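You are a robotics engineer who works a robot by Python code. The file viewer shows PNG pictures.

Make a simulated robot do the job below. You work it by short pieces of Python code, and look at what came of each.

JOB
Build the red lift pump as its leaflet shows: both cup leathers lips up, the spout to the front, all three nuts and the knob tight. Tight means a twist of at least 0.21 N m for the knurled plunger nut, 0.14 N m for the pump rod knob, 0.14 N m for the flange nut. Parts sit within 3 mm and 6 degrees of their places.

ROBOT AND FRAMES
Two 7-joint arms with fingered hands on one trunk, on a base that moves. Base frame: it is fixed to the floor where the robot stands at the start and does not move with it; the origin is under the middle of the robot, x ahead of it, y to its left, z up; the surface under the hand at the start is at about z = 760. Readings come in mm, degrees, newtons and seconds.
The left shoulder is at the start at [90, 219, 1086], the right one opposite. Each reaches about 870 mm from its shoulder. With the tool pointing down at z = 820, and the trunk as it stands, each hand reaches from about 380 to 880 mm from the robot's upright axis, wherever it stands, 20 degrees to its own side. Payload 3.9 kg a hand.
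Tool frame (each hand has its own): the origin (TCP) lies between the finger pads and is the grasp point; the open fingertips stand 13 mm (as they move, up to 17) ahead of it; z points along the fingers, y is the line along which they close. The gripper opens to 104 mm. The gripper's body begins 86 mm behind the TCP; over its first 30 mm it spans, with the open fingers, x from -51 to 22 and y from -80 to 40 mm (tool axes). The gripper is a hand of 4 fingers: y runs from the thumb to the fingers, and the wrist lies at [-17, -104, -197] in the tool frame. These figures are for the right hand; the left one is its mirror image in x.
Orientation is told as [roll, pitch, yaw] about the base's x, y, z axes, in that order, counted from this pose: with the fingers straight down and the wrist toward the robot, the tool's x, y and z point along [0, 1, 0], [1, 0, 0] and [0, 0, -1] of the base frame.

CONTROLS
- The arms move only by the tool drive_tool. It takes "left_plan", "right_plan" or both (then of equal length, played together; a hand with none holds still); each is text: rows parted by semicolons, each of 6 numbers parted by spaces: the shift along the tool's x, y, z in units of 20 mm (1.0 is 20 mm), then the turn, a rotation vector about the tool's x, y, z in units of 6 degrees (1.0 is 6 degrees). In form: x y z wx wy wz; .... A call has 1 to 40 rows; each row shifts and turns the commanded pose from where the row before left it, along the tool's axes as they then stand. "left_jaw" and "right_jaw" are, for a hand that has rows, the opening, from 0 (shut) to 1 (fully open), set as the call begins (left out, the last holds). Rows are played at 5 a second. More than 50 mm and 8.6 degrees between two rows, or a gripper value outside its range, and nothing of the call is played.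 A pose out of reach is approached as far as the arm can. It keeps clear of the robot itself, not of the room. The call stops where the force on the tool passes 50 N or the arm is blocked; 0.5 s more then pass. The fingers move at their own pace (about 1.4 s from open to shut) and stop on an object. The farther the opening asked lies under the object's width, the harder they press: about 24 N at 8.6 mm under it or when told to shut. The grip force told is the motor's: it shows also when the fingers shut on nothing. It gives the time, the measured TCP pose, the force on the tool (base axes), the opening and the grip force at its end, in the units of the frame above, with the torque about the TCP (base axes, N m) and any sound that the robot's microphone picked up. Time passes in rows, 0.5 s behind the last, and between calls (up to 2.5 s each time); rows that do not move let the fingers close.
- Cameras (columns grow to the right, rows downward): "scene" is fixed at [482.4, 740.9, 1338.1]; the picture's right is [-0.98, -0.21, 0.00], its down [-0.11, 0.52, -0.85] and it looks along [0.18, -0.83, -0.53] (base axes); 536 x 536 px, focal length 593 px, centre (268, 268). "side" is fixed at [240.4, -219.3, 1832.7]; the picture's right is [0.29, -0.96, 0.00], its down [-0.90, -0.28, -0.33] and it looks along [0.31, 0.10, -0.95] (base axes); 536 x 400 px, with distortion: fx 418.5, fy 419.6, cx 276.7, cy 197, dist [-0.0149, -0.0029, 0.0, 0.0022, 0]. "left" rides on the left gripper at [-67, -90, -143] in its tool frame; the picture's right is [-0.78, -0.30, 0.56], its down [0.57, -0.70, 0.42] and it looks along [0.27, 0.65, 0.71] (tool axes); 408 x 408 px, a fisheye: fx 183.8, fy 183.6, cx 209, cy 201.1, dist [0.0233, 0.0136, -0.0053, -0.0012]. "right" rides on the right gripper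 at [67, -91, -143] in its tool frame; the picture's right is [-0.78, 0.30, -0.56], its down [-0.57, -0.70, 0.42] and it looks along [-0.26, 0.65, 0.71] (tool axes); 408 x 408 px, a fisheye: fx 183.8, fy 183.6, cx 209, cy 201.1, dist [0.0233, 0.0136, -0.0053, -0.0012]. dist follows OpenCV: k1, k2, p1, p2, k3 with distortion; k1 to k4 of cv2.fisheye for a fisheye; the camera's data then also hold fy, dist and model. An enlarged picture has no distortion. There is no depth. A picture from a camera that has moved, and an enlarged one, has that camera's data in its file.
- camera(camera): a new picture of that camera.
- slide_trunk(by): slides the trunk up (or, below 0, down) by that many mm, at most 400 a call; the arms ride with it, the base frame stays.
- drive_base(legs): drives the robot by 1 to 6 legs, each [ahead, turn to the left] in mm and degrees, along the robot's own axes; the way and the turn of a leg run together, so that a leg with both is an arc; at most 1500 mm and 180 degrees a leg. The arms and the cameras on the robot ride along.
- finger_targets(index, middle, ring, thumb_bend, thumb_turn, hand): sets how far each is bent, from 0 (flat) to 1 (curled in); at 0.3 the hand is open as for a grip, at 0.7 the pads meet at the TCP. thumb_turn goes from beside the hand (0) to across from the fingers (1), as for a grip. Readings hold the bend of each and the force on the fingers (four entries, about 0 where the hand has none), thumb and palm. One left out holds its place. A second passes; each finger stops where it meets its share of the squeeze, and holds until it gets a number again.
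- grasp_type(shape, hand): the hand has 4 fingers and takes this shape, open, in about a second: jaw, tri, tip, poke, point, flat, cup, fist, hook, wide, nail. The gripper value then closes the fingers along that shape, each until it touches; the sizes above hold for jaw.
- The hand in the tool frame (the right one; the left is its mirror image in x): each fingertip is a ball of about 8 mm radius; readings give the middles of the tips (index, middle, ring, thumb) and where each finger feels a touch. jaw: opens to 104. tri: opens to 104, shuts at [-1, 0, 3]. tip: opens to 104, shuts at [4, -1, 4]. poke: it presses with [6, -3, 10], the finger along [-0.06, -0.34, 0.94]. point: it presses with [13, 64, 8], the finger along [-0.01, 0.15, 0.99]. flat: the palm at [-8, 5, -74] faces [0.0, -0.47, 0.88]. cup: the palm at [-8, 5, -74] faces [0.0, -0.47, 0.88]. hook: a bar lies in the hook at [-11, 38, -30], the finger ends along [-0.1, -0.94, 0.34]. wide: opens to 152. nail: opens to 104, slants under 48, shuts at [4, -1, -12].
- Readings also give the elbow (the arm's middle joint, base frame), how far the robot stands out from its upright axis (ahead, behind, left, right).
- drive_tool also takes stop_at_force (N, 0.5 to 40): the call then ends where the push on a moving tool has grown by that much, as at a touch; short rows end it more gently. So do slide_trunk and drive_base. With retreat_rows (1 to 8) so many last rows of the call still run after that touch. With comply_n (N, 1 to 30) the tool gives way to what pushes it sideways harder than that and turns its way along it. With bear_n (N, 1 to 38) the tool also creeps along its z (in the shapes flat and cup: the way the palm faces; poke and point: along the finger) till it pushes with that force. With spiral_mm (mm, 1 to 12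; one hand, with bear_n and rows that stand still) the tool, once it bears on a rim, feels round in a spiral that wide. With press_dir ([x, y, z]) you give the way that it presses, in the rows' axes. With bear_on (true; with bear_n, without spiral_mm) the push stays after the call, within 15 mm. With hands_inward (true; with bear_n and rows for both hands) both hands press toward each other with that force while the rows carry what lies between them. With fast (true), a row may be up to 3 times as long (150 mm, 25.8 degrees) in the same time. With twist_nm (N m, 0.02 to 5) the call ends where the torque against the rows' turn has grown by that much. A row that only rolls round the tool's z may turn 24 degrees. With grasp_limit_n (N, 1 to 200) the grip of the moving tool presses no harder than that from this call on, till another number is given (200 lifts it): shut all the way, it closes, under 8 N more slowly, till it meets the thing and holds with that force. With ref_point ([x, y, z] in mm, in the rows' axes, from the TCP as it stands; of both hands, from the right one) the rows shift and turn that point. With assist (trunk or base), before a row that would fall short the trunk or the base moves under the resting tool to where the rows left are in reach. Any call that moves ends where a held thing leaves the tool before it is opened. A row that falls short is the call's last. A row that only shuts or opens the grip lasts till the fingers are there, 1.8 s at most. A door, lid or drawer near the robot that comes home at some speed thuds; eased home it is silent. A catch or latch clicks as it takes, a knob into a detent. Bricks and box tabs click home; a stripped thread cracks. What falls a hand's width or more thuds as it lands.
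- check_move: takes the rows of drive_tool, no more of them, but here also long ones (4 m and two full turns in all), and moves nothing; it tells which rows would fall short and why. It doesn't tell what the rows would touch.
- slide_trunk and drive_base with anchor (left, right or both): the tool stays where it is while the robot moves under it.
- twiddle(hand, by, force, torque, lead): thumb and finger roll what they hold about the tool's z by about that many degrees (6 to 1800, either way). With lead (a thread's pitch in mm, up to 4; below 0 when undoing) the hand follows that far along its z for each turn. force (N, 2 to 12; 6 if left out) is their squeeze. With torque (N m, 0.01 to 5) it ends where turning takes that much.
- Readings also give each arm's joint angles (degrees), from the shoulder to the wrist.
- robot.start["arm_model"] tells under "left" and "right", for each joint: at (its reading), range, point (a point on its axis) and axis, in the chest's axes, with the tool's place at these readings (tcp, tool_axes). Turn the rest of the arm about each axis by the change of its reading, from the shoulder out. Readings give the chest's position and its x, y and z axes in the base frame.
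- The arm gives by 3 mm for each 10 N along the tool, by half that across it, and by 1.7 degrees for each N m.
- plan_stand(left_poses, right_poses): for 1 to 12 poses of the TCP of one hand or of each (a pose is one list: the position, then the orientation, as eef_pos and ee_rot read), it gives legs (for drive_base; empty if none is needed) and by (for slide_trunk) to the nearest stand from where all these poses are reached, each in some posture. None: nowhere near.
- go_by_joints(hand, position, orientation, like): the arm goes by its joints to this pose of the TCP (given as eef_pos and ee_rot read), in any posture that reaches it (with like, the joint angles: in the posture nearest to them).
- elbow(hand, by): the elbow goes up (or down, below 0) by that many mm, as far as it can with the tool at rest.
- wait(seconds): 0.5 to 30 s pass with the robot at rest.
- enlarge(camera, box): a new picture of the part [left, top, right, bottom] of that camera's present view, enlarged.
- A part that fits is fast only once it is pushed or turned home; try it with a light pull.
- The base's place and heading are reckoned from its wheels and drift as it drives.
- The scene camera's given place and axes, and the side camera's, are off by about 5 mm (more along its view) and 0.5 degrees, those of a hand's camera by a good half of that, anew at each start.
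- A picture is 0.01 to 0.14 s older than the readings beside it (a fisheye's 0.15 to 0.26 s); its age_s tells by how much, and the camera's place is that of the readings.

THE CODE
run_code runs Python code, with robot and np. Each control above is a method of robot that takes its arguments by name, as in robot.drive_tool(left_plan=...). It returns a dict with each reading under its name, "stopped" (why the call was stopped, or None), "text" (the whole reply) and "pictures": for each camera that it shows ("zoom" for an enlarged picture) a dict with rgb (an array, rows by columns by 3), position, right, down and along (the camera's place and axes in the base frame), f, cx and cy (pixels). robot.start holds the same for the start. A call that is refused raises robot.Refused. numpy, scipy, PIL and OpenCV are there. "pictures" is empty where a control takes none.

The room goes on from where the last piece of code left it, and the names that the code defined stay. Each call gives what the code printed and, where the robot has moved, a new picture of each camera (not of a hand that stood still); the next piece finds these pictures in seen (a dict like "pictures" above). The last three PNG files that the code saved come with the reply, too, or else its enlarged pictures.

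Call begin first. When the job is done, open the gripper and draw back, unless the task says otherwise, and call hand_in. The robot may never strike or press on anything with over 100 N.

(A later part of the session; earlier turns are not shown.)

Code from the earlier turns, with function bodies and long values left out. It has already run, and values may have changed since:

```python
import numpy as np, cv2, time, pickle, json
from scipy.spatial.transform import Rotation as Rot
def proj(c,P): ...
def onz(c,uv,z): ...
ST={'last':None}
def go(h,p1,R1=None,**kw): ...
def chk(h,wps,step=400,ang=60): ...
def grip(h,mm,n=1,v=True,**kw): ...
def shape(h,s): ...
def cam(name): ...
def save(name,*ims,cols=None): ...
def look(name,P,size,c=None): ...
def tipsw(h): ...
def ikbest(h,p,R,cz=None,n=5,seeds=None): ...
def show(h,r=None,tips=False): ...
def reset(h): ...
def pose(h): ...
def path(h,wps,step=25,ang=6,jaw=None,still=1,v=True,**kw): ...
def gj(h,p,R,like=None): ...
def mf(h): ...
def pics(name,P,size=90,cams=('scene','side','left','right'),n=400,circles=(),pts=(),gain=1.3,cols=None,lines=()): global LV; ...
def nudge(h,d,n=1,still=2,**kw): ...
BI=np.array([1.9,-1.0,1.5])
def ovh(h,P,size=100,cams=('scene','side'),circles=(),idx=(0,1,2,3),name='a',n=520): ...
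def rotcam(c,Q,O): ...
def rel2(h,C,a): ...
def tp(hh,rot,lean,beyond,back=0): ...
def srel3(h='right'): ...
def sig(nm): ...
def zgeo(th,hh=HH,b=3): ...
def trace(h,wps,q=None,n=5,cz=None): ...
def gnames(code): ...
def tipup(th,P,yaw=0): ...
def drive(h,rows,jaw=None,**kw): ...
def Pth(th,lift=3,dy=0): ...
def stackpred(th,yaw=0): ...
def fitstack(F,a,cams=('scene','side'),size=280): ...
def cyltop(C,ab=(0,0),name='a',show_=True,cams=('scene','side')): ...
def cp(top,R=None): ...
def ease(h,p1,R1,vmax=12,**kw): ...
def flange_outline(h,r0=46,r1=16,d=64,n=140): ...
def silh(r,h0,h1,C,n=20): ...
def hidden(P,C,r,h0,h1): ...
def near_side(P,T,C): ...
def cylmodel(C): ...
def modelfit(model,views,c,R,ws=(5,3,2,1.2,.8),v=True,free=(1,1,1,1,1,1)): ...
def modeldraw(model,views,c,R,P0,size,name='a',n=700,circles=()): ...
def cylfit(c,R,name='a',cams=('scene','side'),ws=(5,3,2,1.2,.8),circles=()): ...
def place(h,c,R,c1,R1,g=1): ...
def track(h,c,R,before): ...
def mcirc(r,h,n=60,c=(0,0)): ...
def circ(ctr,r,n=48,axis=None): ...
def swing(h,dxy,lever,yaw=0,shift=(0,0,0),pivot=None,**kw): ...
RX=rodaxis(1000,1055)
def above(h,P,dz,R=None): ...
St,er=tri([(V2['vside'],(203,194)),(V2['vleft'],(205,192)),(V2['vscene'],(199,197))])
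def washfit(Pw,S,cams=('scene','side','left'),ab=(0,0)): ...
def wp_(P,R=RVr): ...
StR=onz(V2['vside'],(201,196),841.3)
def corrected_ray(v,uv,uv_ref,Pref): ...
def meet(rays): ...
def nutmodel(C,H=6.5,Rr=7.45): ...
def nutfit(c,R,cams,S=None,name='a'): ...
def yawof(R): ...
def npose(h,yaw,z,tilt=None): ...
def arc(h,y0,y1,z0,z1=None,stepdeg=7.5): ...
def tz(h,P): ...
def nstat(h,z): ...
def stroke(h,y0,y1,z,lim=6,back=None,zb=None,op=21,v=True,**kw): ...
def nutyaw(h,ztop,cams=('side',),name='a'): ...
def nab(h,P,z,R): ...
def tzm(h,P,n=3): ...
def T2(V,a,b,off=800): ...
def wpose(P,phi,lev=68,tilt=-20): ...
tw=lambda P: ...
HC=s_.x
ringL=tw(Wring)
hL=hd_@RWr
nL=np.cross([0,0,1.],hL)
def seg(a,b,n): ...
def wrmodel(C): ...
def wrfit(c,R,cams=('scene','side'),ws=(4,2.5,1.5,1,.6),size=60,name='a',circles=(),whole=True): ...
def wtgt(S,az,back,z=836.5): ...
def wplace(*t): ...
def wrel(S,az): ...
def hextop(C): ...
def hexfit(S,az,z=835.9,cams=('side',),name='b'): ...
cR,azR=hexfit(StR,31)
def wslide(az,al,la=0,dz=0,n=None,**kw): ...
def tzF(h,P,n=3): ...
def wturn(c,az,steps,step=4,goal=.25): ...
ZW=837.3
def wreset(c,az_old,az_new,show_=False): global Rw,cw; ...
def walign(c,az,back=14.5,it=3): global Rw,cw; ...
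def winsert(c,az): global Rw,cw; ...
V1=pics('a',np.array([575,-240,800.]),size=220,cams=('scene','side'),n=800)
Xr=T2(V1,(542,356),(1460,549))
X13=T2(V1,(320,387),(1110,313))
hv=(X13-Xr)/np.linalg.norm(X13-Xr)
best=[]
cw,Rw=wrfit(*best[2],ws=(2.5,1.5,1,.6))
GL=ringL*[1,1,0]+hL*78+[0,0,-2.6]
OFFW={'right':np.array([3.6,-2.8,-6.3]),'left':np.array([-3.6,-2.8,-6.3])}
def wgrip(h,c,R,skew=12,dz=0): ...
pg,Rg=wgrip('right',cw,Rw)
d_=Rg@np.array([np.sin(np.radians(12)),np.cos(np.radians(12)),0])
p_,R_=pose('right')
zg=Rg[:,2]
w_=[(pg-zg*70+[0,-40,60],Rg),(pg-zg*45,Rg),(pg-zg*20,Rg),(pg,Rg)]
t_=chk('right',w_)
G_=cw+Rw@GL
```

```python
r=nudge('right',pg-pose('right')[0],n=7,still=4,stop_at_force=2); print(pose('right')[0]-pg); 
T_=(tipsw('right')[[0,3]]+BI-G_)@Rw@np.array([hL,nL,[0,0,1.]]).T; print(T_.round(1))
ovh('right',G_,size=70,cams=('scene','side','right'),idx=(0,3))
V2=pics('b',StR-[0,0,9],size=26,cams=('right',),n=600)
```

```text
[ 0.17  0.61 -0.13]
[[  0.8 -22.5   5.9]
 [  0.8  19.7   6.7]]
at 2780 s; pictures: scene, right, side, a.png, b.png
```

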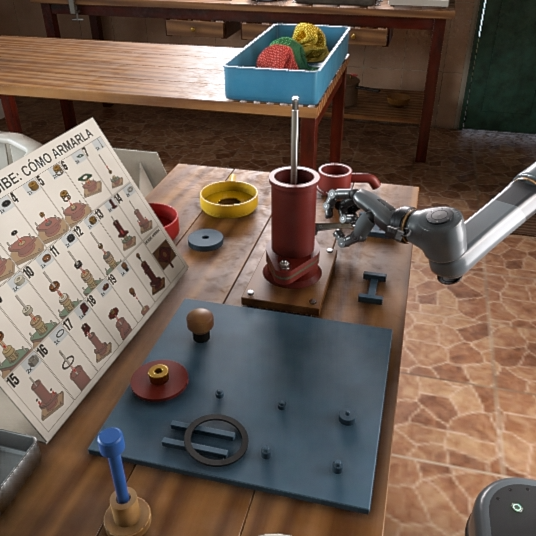

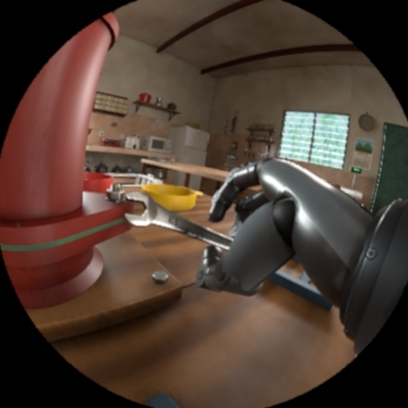

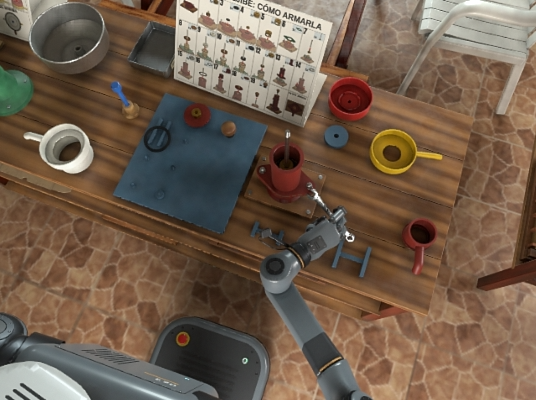

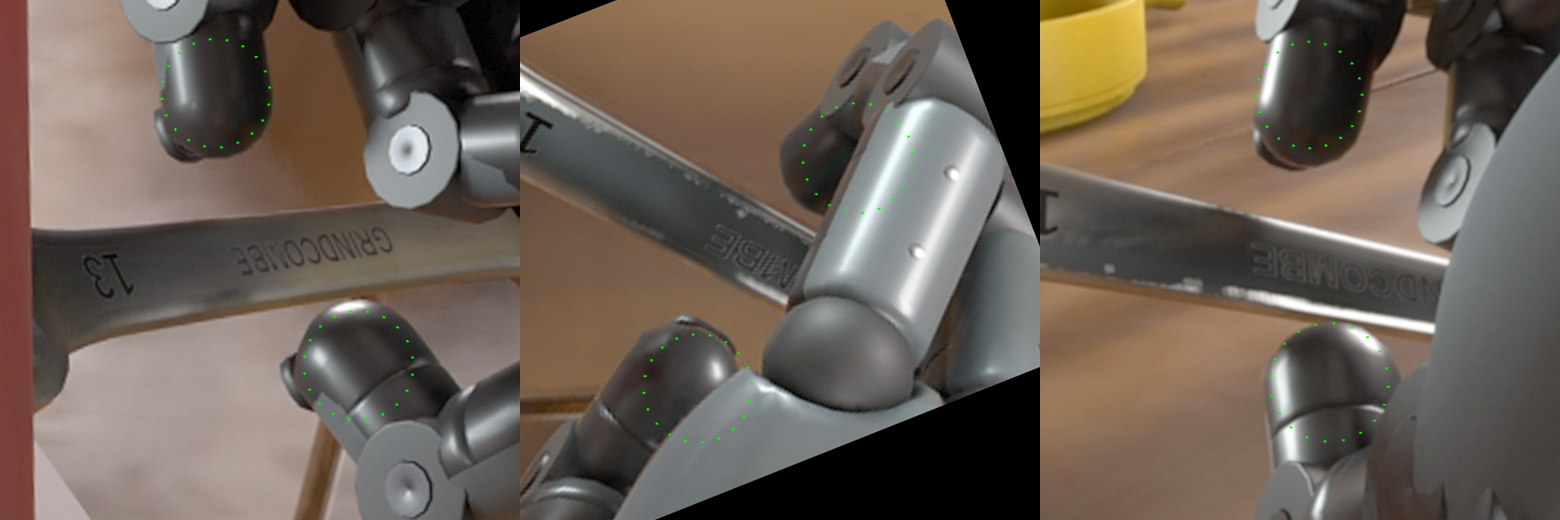

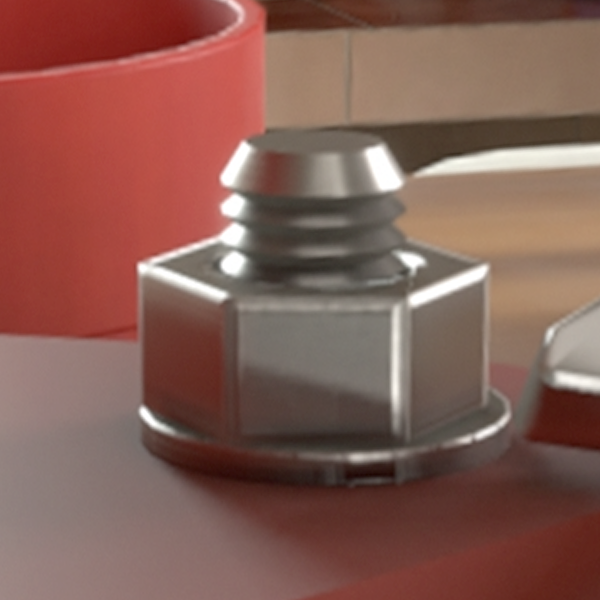

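```python
nudge('right',Rg@np.array([0,-.5,.5]),still=2)
grip('right',0,n=10,grasp_limit_n=6); print(ST['last'].get('right_touch'),mf('right'))
cw,Rw=wrfit(cw,Rw,ws=(3,2,1.2,.8,.6),whole=True)
p_,R_=pose('right'); print('grip pt in tool',(R_.T@(cw+Rw@GL-p_-BI)).round(1),'normal in tool',(R_.T@Rw[:,2]).round(2),'handle in tool',(R_.T@Rw@hL).round(2))
ovh('right',cw+Rw@GL,size=60,cams=('scene','right'),idx=(0,3))
```

```text
r t=2784.0 p=[577.5, -253.2, 793.5] rpy=[36.6, -36.1, -61.6] F=[0.3, -1.3, 2.3] T=[0.0, 0.01, 0.05] w=6.7 g=6.3 ff=[6.9, 0.0, 0.0, 0.0, 4.4, 0.0] j6:35
   tips=[[7.7, 10.0, -11.6], [-11.4, -2.0, -57.2], [-29.4, -4.9, -63.7], [0.9, -13.6, -13.4]] bend=[0.74, 1.0, 1.0, 0.5, 1.0]
[[4.6, 4.3, -4.8], None, None, [5.2, -8.4, -5.4]] [0.23, -0.68, 1.8]
fit c [ 606.53 -187.06  826.58] tilt(dx,dy deg) [-41.58   6.73] yaw 72.71 n 475 med 0.09
grip pt in tool [ 3.3 -2.7 -8.1] normal in tool [ 0.01  0.03 -1.  ] handle in tool [ 0.98 -0.2   0.01]
at 2784 s; pictures: scene, right, side, b.png, a.png
```

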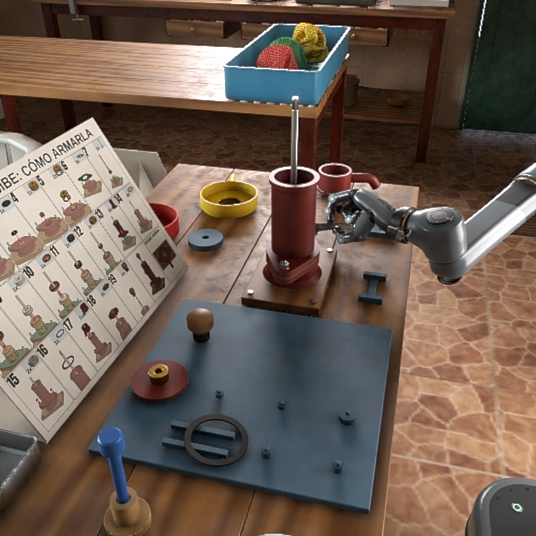

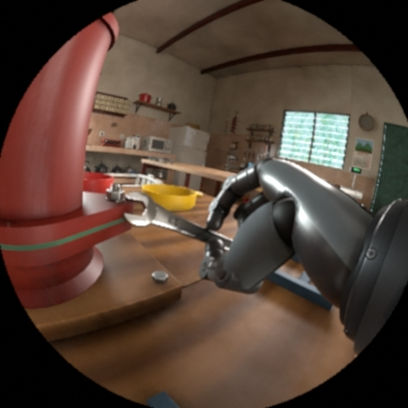

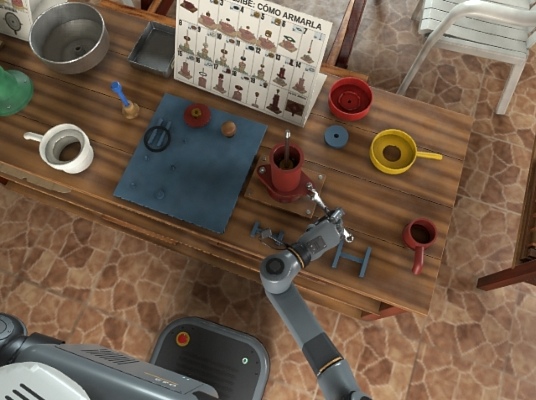

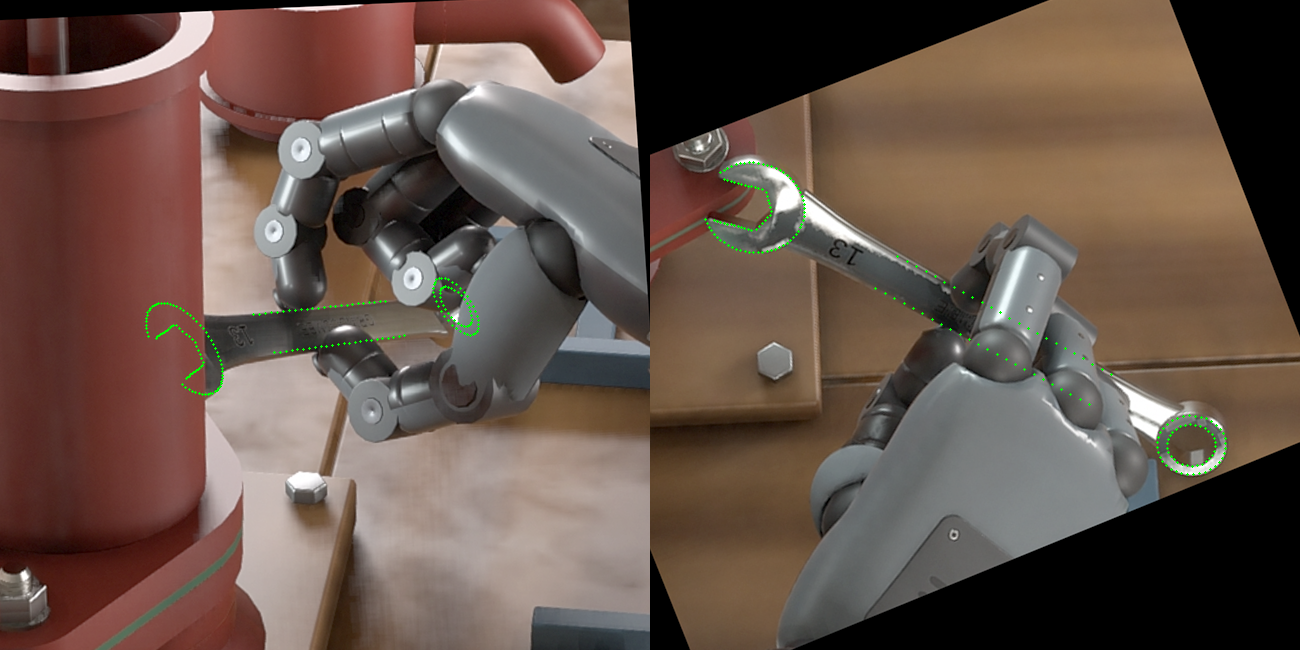

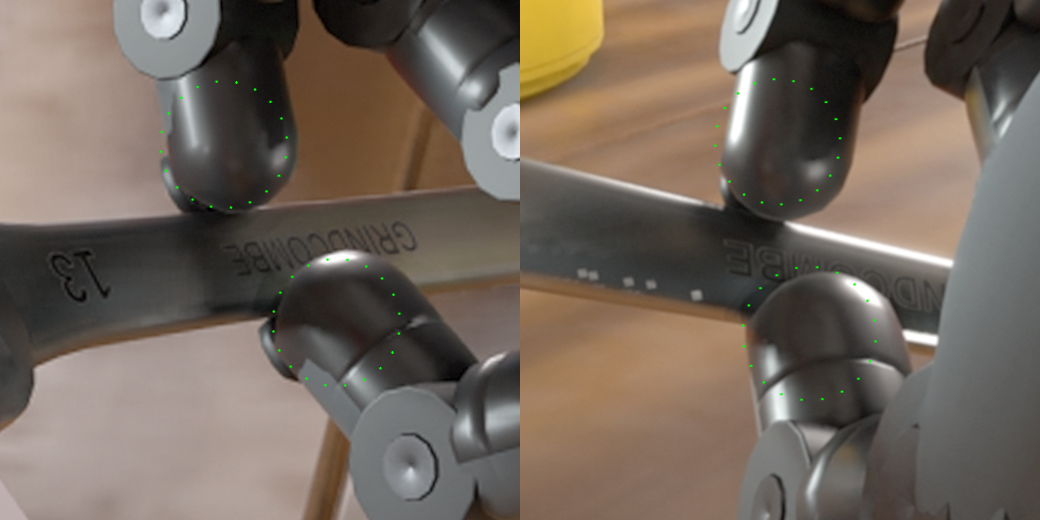

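```python
reset('right'); bf=pose('right')
r=nudge('right',(-5,-9,10),n=6,still=3,stop_at_force=4); show('right',tips=True); print(mf('right'),ST['last'].get('right_touch'))
cw,Rw=wrfit(*track('right',cw,Rw,bf),ws=(4,3,2,1.2,.8),whole=True)
p_,R_=pose('right'); print('grip pt in tool',(R_.T@(cw+Rw@GL-p_-BI)).round(1),'normal in tool',(R_.T@Rw[:,2]).round(2),'handle in tool',(R_.T@Rw@hL).round(2))
```

```text
r t=2786.0 p=[574.7, -261.1, 802.5] rpy=[36.4, -36.2, -61.6] F=[-0.3, 0.7, -0.3] T=[-0.01, 0.02, 0.02] w=6.4 g=5.8 ff=[4.1, 0.0, 0.0, 0.0, 4.6, 0.0] j6:35
   tips=[[7.7, 8.6, -10.6], [-11.4, -2.0, -57.2], [-29.4, -4.9, -63.7], [0.2, -15.1, -12.8]] bend=[0.75, 1.0, 1.0, 0.5, 1.0]
[0.08, -0.07, -0.77] [[2.9, 3.8, -4.8], None, None, [3.1, -9.9, -4.9]]
fit c [ 603.26 -196.34  835.43] tilt(dx,dy deg) [-42.77   7.43] yaw 71.81 n 508 med 0.14
grip pt in tool [ 4.7 -2.8 -5.5] normal in tool [-0.    0.01 -1.  ] handle in tool [ 0.98 -0.18 -0.  ]
at 2786 s; pictures: scene, right, side, b.png, a.png
```

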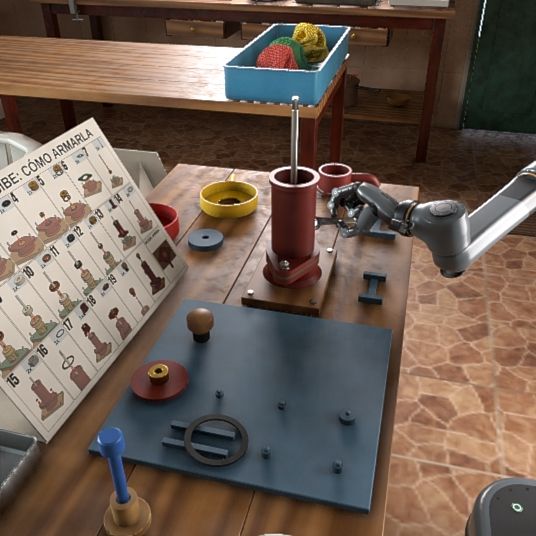

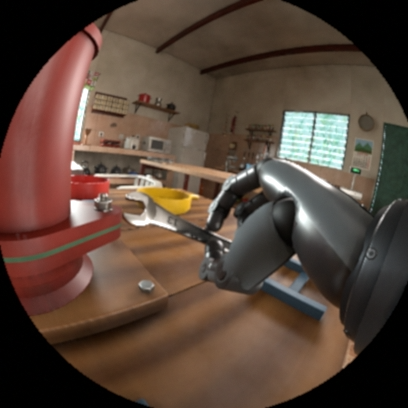

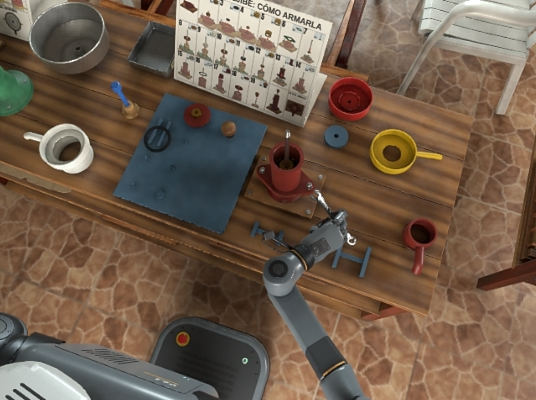

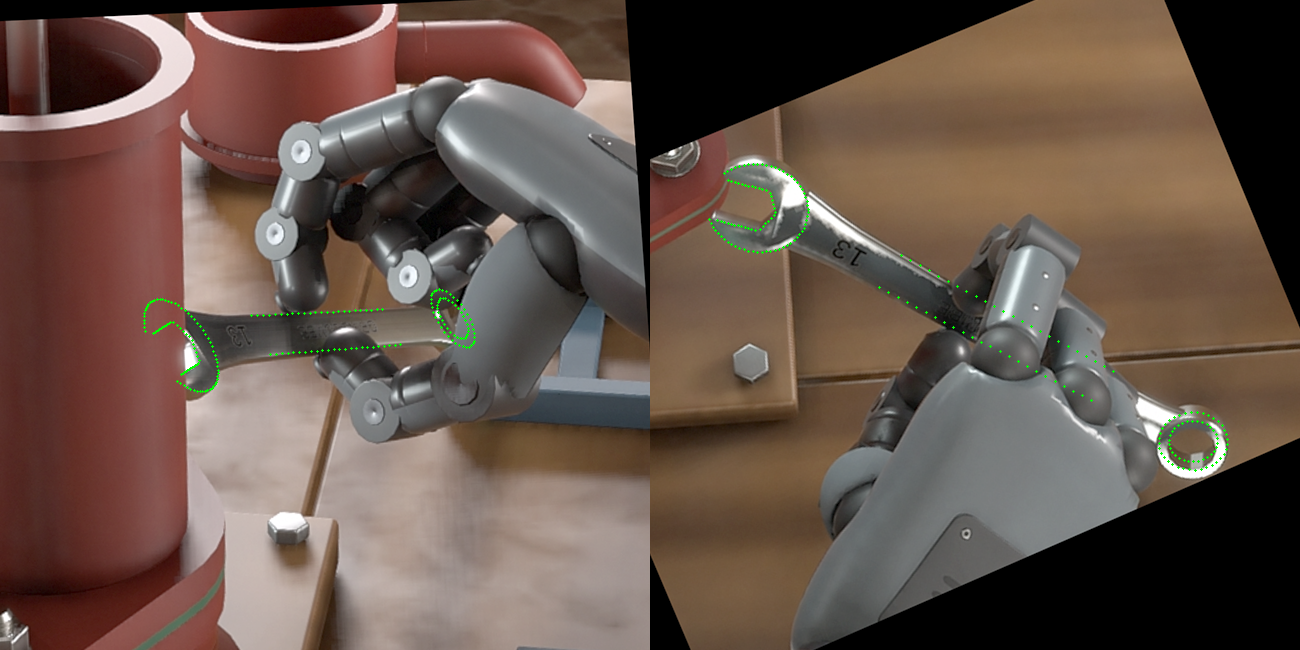

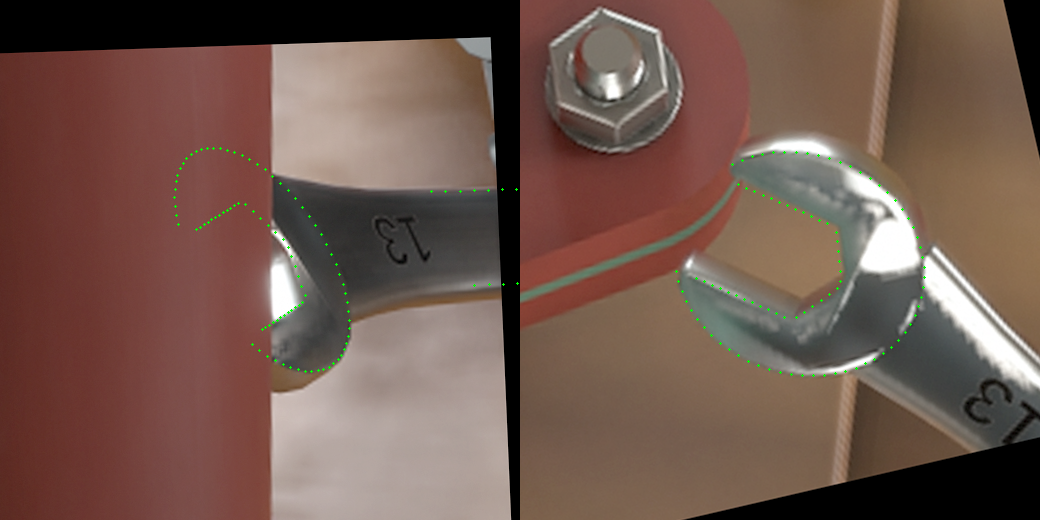

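```python
import inspect
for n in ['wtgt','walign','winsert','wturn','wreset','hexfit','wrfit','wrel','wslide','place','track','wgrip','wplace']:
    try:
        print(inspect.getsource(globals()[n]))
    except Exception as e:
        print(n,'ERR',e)
```

```text
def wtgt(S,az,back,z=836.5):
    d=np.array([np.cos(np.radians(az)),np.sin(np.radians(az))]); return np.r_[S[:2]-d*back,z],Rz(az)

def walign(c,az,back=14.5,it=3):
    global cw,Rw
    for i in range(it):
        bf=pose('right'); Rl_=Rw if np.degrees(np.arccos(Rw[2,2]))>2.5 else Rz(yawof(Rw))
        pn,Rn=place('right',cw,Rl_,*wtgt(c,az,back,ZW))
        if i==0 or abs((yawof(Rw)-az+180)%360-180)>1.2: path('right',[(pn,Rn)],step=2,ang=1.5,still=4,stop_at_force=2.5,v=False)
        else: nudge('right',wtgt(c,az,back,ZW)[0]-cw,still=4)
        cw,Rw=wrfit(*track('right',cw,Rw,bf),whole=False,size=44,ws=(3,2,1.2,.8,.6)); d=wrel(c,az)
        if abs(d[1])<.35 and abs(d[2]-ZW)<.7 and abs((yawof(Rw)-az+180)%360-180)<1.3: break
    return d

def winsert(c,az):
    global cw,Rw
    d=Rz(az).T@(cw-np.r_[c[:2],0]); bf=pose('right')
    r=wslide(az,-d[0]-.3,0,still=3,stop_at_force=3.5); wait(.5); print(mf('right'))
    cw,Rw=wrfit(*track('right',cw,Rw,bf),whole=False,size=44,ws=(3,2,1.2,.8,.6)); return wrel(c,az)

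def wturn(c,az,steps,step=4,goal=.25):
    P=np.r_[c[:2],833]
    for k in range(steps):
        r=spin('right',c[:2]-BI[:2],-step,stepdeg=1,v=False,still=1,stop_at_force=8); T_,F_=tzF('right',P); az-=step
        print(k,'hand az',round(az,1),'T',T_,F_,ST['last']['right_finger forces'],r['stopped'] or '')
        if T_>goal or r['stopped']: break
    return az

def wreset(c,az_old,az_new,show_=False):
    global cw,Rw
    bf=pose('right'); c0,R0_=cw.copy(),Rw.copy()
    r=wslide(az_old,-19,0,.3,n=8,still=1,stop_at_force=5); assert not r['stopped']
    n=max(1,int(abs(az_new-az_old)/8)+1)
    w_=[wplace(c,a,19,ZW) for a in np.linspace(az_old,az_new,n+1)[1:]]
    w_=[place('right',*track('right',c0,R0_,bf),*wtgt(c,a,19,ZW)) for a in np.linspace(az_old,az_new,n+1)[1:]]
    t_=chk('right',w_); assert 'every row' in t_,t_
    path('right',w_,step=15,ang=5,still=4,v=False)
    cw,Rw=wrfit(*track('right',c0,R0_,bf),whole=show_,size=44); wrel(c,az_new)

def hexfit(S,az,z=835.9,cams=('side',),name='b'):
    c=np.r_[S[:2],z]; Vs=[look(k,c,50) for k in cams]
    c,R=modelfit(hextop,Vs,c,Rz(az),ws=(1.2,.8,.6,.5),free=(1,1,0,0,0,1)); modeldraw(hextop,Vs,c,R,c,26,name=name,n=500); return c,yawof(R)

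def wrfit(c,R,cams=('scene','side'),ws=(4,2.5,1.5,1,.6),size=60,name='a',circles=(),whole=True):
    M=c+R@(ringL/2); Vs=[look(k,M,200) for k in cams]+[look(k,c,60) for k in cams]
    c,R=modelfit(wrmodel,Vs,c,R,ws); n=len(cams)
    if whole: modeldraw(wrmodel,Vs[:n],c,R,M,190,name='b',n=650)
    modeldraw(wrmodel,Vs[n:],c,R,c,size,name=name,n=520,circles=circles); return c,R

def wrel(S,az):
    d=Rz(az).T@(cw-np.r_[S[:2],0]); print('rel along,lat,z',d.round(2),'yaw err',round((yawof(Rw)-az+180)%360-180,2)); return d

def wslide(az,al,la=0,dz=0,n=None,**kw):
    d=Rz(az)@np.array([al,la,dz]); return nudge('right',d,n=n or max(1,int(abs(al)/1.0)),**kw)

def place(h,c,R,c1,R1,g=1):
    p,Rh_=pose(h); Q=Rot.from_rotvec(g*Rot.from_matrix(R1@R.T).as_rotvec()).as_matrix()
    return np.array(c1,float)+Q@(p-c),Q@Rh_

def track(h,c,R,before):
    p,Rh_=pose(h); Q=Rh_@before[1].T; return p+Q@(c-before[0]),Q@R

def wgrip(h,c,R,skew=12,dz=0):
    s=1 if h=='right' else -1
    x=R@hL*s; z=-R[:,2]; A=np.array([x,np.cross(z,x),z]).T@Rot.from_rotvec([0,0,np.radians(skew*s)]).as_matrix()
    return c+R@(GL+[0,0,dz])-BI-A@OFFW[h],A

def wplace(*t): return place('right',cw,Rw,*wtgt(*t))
at 2786 s; pictures: none, as the robot has not moved
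```

```python
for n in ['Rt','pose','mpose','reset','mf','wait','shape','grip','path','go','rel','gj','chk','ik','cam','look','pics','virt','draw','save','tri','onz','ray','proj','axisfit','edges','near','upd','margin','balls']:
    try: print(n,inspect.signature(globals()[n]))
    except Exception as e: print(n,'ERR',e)
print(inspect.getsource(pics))
show('right',tips=True); show('left')
print(cw,Rw,ZW,cR,St,ringL,hL,nL,GL,OFFW,HC)
save('a',cam('scene')['rgb'],cam('side')['rgb'])
```

```text
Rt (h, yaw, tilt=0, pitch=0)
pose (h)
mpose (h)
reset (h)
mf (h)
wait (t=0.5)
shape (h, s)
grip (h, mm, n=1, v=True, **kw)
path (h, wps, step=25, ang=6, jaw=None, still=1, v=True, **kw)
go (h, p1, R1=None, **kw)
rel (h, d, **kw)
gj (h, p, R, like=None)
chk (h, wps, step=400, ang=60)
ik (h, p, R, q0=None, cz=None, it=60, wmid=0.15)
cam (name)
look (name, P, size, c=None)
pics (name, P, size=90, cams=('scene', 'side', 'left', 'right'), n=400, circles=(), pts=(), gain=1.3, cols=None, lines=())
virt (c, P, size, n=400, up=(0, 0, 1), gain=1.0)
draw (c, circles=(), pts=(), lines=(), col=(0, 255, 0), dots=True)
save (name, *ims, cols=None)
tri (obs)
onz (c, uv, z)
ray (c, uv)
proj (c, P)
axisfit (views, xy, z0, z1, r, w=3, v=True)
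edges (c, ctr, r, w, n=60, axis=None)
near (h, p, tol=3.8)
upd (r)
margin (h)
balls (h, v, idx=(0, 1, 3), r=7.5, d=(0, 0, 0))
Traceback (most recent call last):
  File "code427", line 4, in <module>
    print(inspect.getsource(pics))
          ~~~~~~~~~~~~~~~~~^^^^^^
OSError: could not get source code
at 2786 s; pictures: none, as the robot has not moved
```

```python
show('right',tips=True); show('left')
print(cw,Rw,ZW,cR,St,ringL,hL,nL,GL,OFFW,HC)
save('a',cam('scene')['rgb'],cam('side')['rgb'])
cw,Rw=wrfit(cw,Rw,name='c')
```

```text
r t=2786.0 p=[574.7, -261.1, 802.5] rpy=[36.4, -36.2, -61.6] F=[-0.3, 0.7, -0.3] T=[-0.01, 0.02, 0.02] w=6.4 g=5.8 ff=[4.1, 0.0, 0.0, 0.0, 4.6, 0.0] j6:35
   tips=[[7.7, 8.6, -10.6], [-11.4, -2.0, -57.2], [-29.4, -4.9, -63.7], [0.2, -15.1, -12.8]] bend=[0.75, 1.0, 1.0, 0.5, 1.0]
l t=2786.0 p=[331.4, 739.0, 921.2] rpy=[0.0, -0.3, 59.6] F=[-0.7, -0.3, 0.6] T=[0.0, 0.03, 0.0] w=22.2 g=0.0 ff=[0.0, 0.1, 0.0, 0.1, 0.0, 0.0] j2:15
[ 603.26 -196.34  835.43] [[ 0.31 -0.59 -0.75]
 [ 0.94  0.32  0.13]
 [ 0.17 -0.74  0.65]] 837.3 [ 625.57 -174.95  835.9 ] [631.14 -47.52 841.28] [-145.08   40.19    1.69] [ 0.96 -0.28  0.  ] [ 0.28  0.96 -0.  ] [-70.28  18.07  -2.6 ] {'right': array([ 3.6, -2.8, -6.3]), 'left': array([-3.6, -2.8, -6.3])} [-2.29  0.11 14.64]
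fit c [ 603.3  -196.39  835.35] tilt(dx,dy deg) [-42.54   8.08] yaw 70.97 n 511 med 0.11
at 2786 s; pictures: a.png, b.png, c.png
```

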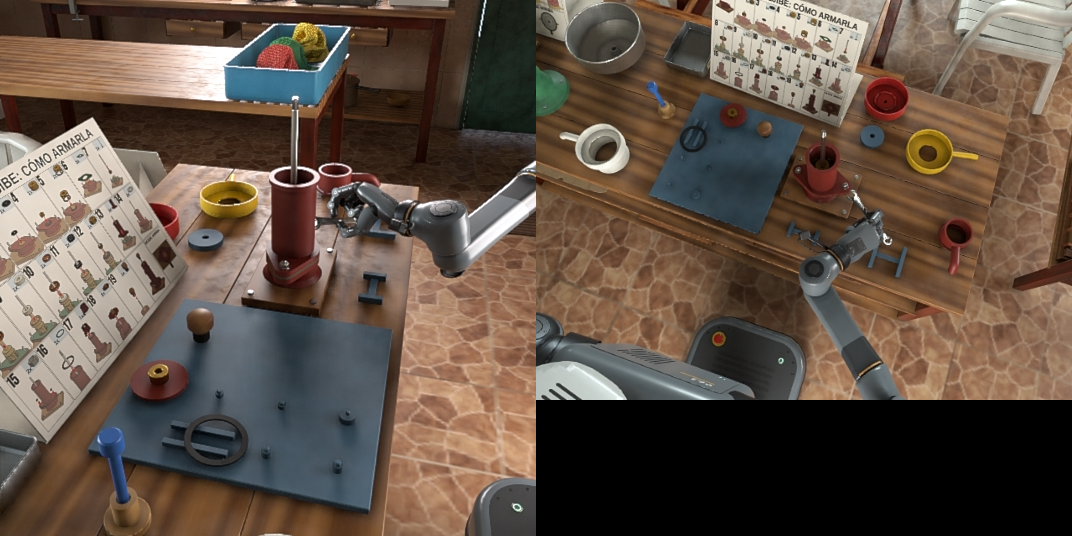

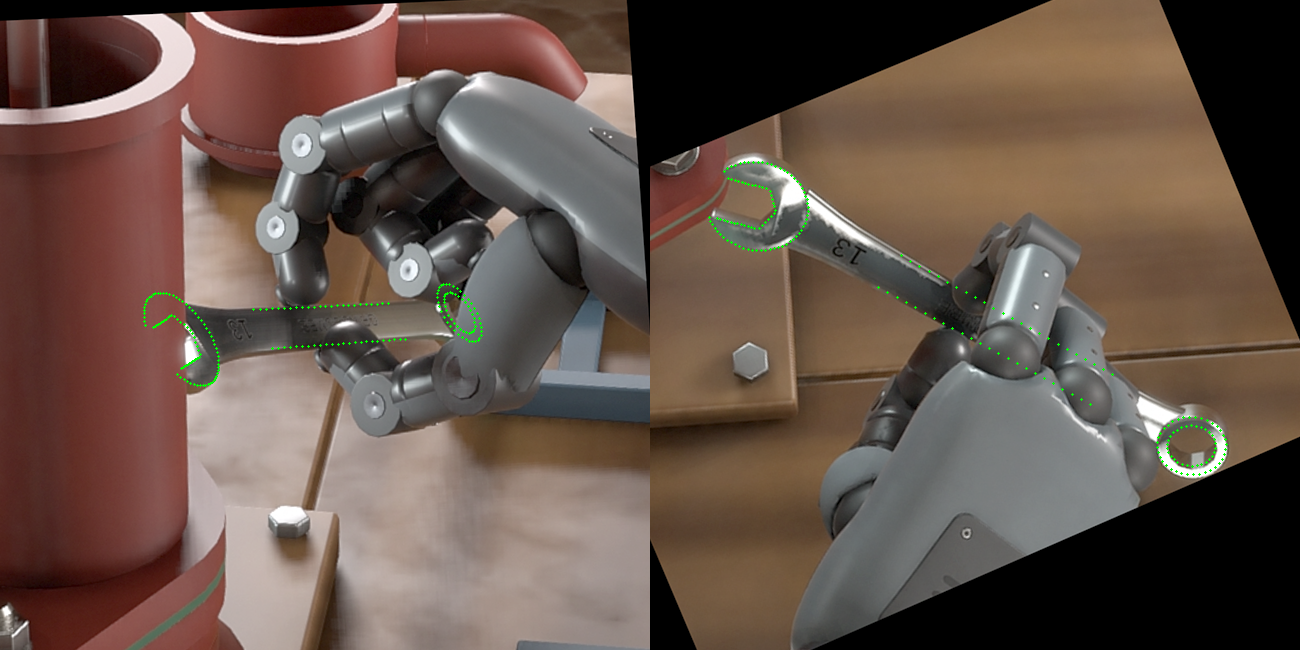

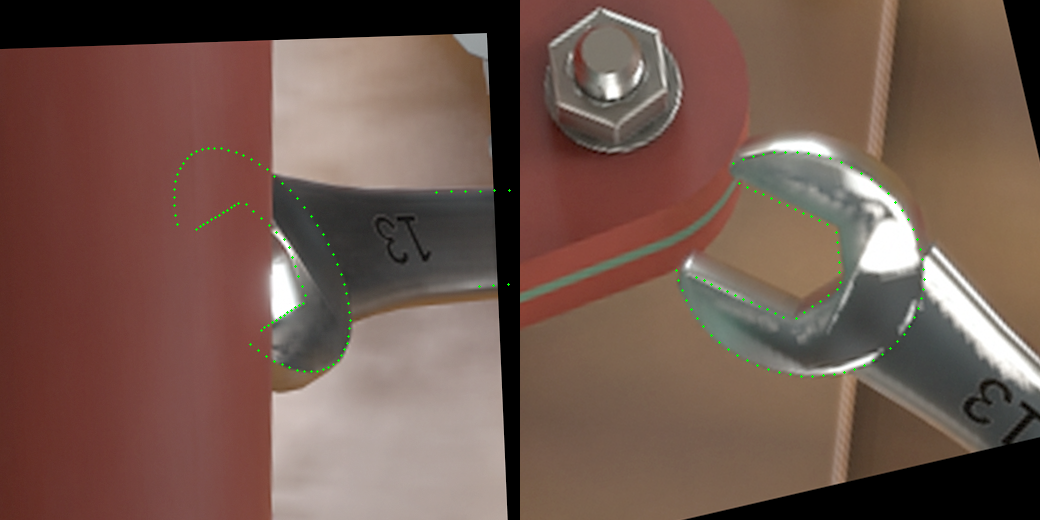

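```python
def held(h='right',lo=2.0):
    r=ST['last']; ff=r[h+'_finger forces']; return ff[0]>lo and ff[4]>lo
bf=pose('right')
r=nudge('right',(-4,-14,22),n=6,still=2,stop_at_force=4); print(r['stopped'],held())
cw,Rw=track('right',cw,Rw,bf)
p,Rh=pose('right')
pn,Rn=place('right',cw,Rw,*wtgt(cR,71.7,38,ZW+22))
print(p,pn); print(chk('right',[(pn,Rn)]))
trace('right',[(pn,Rn)]+[wplace(cR,a,38,ZW+22) for a in (90,110,131.7)]+[wplace(cR,131.7,0,ZW)]+[wplace(cR,a,0,ZW) for a in (110,90,70,50)])
```

```text
None True
[ 570.7  -275.61  825.2 ] [ 571.22 -276.72  850.93]
every row is in reach
right fingertips at the last pose, as now bent (base frame): [[584.0, -277.0, 863.0], [561.0, -283.0, 909.0], [547.0, -295.0, 915.0], [561.0, -266.0, 865.0]]
[ 571. -277.  851.] [array([ 18.,   4.,  -6., 106., -24., -99.,  47.]), np.float64(0.0), np.float64(16.0), array([ 192., -232.,  862.])]
[ 606. -289.  851.] [array([ 20.,  21., -10., 105.,   1., -92.,  42.]), np.float64(0.0), np.float64(23.0), array([ 202., -315.,  883.])]
[ 646. -289.  851.] [array([ 34.,  60., -39., 103.,  40., -66.,  52.]), np.float64(0.0), np.float64(41.0), array([ 225., -449., 1021.])]
[ 687. -273.  851.] [array([ 48.,  62., -51.,  91.,  61., -52.,  25.]), np.float64(0.0), np.float64(53.0), array([ 260., -440., 1060.])]
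[ 661. -245.  829.] [array([ 45.,  63., -53.,  98.,  55., -51.,  33.]), np.float64(0.0), np.float64(46.0), array([ 250., -445., 1052.])]
[ 633. -253.  829.] [array([ 42.,  65., -55., 107.,  39., -61.,  65.]), np.float64(0.0), np.float64(37.0), array([ 236., -455., 1053.])]
[ 606. -251.  829.] [array([ 46.,  66., -62., 112.,  34., -75.,  90.]), np.float64(0.0), np.float64(32.0), array([ 244., -454., 1063.])]
[ 581. -239.  829.] [array([ 57.,  65., -74., 115.,  39., -89., 114.]), np.float64(0.0), np.float64(26.0), array([ 271., -440., 1087.])]
[ 562. -220.  829.] [array([ 72.,  60., -88., 114.,  54., -97., 139.]), np.float64(0.0), np.float64(18.0), array([ 309., -408., 1126.])]
at 2788 s; pictures: scene, right, side
```

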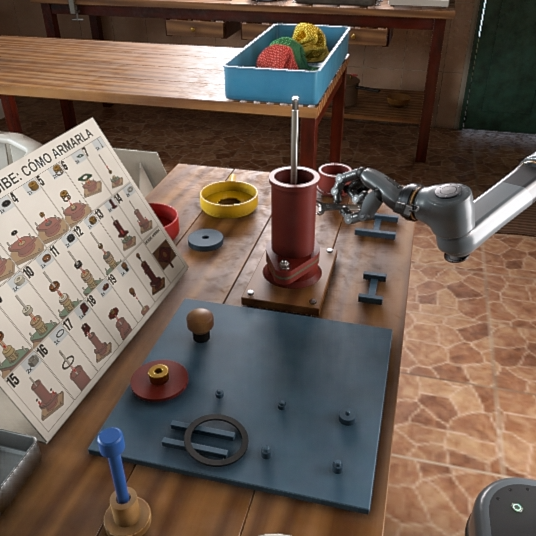

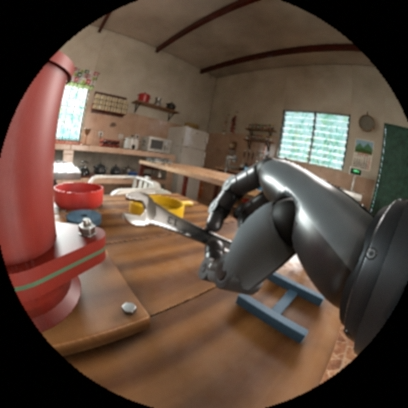

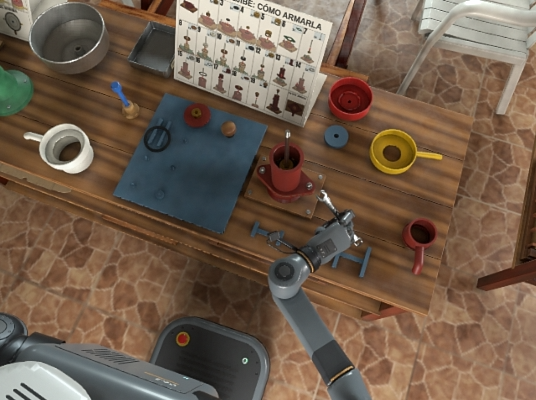

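```python
CAMR=np.array([67,-91,-143.]); CAML=np.array([-67,-90,-143.])
for a in (131.7,110,90,70,50):
    p_,R_=wplace(cR,a,0,ZW); C_=p_+R_@CAMR; print(a,C_.round(0),np.linalg.norm(C_[:2]-RX).round(0),(p_+R_@[-17,-104,-197]).round(0))
bf=pose('right')
r=path('right',[(pn,Rn)],step=4,ang=2.5,still=3,stop_at_force=4); print(held())
cw,Rw=wrfit(*track('right',cw,Rw,bf),name='c')
```

```text
131.7 [ 556. -206.  973.] 119.0 [ 566. -291. 1026.]
110 [ 550. -178.  973.] 103.0 [ 527. -260. 1026.]
90 [ 553. -152.  973.] 85.0 [ 504. -222. 1026.]
70 [ 565. -128.  973.] 65.0 [ 495. -177. 1026.]
50 [ 585. -111.  973.] 43.0 [ 502. -133. 1026.]
r t=2792.6 p=[572.7, -276.6, 852.2] rpy=[0.8, 0.1, -44.7] F=[-0.2, 0.3, -0.9] T=[-0.03, 0.0, -0.01] w=6.4 g=5.7 ff=[4.4, 0.0, 0.0, 0.0, 4.3, 0.1] j6:14
True
fit c [ 611.39 -211.42  862.28] tilt(dx,dy deg) [-1.36 -1.21] yaw 72.1 n 460 med 0.11
at 2793 s; pictures: scene, right, side, b.png, c.png
```

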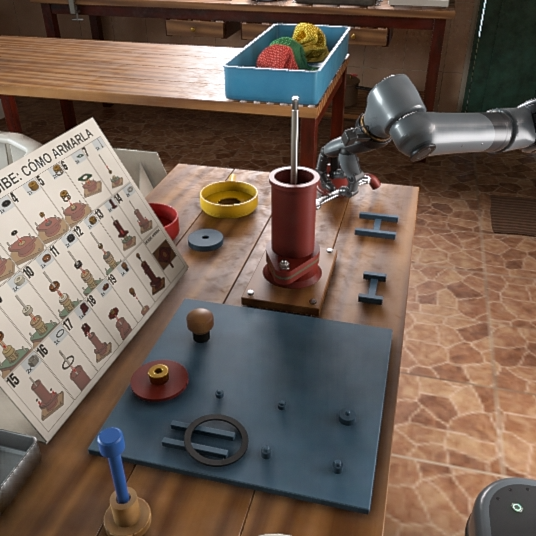

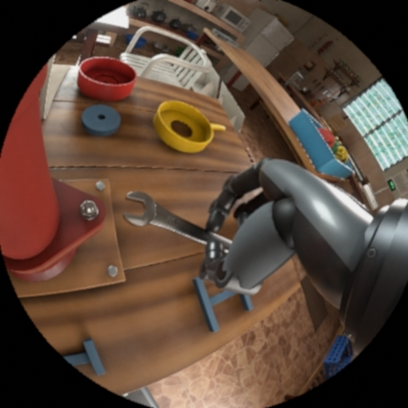

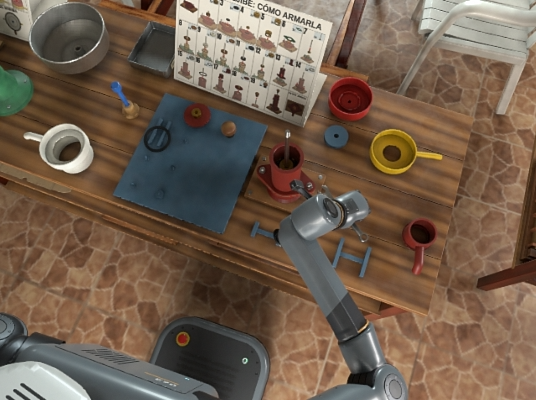

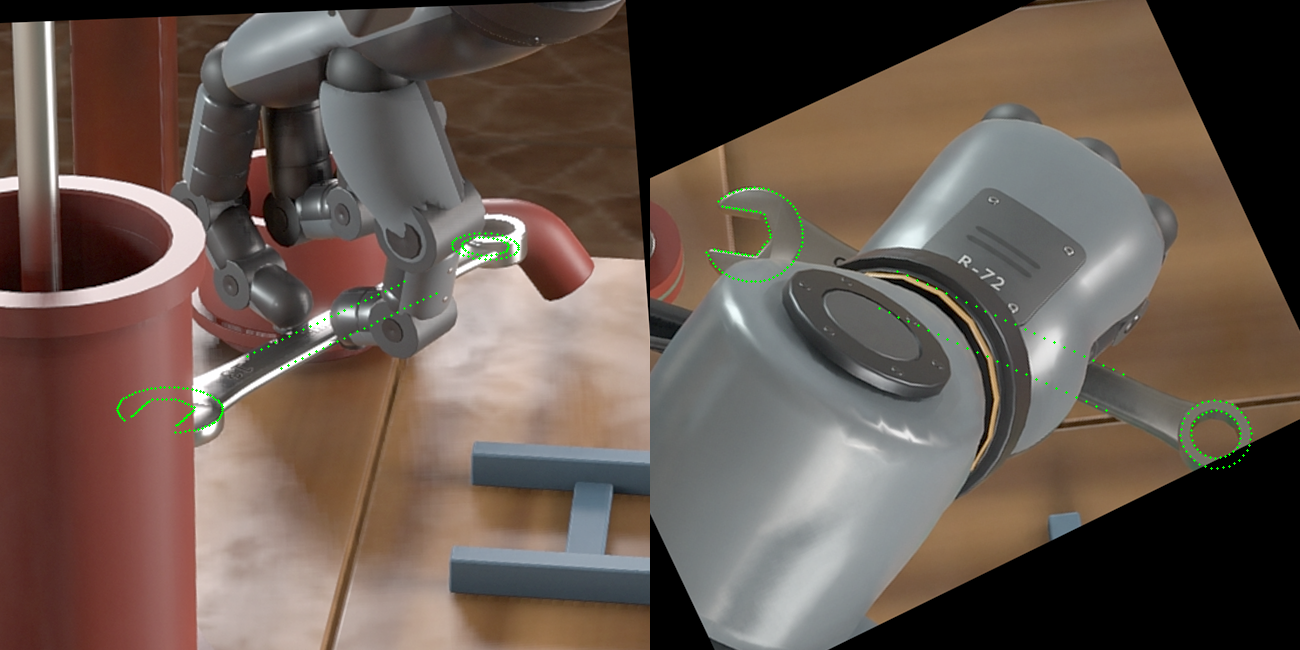

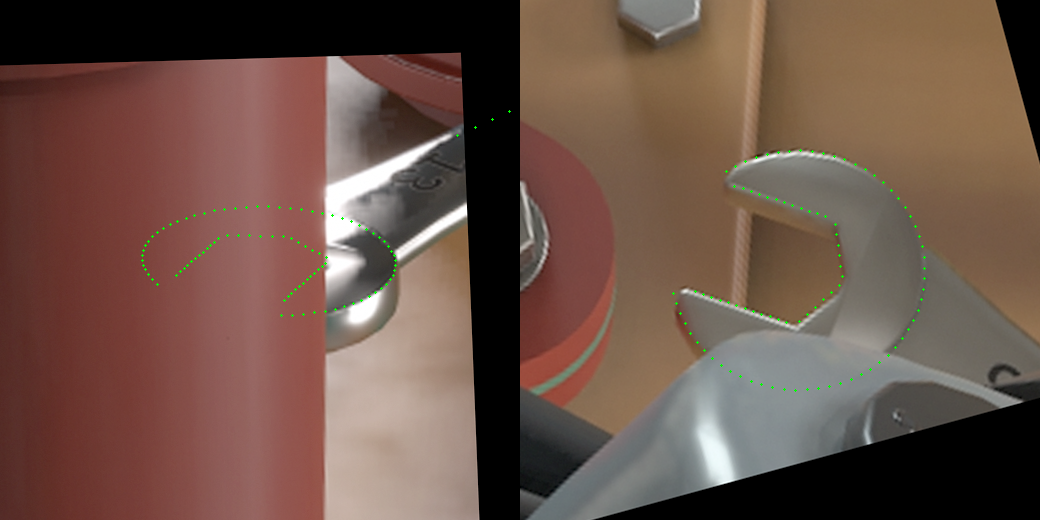

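```python
bf=pose('right')
w_=[wplace(cR,a,38,ZW+22) for a in (80,90,100,110,120,131.7)]
t_=chk('right',w_); assert 'every row' in t_,t_
r=path('right',w_,step=8,ang=3,still=3,stop_at_force=4); print(held())
cw,Rw=wrfit(*track('right',cw,Rw,bf),name='c',ws=(7,5,4,2.5,1.5,1,.6))
```

```text
r t=2798.2 p=[687.2, -272.0, 849.9] rpy=[-1.3, -0.1, 15.0] F=[0.3, 0.7, -0.8] T=[0.0, 0.0, 0.01] w=6.4 g=6.0 ff=[4.3, 0.0, 0.1, 0.1, 4.3, 0.1] j4:53
True
fit c [ 650.73 -203.85  859.83] tilt(dx,dy deg) [-1.44  1.29] yaw 131.67 n 408 med 0.09
at 2798 s; pictures: scene, right, side, b.png, c.png
```

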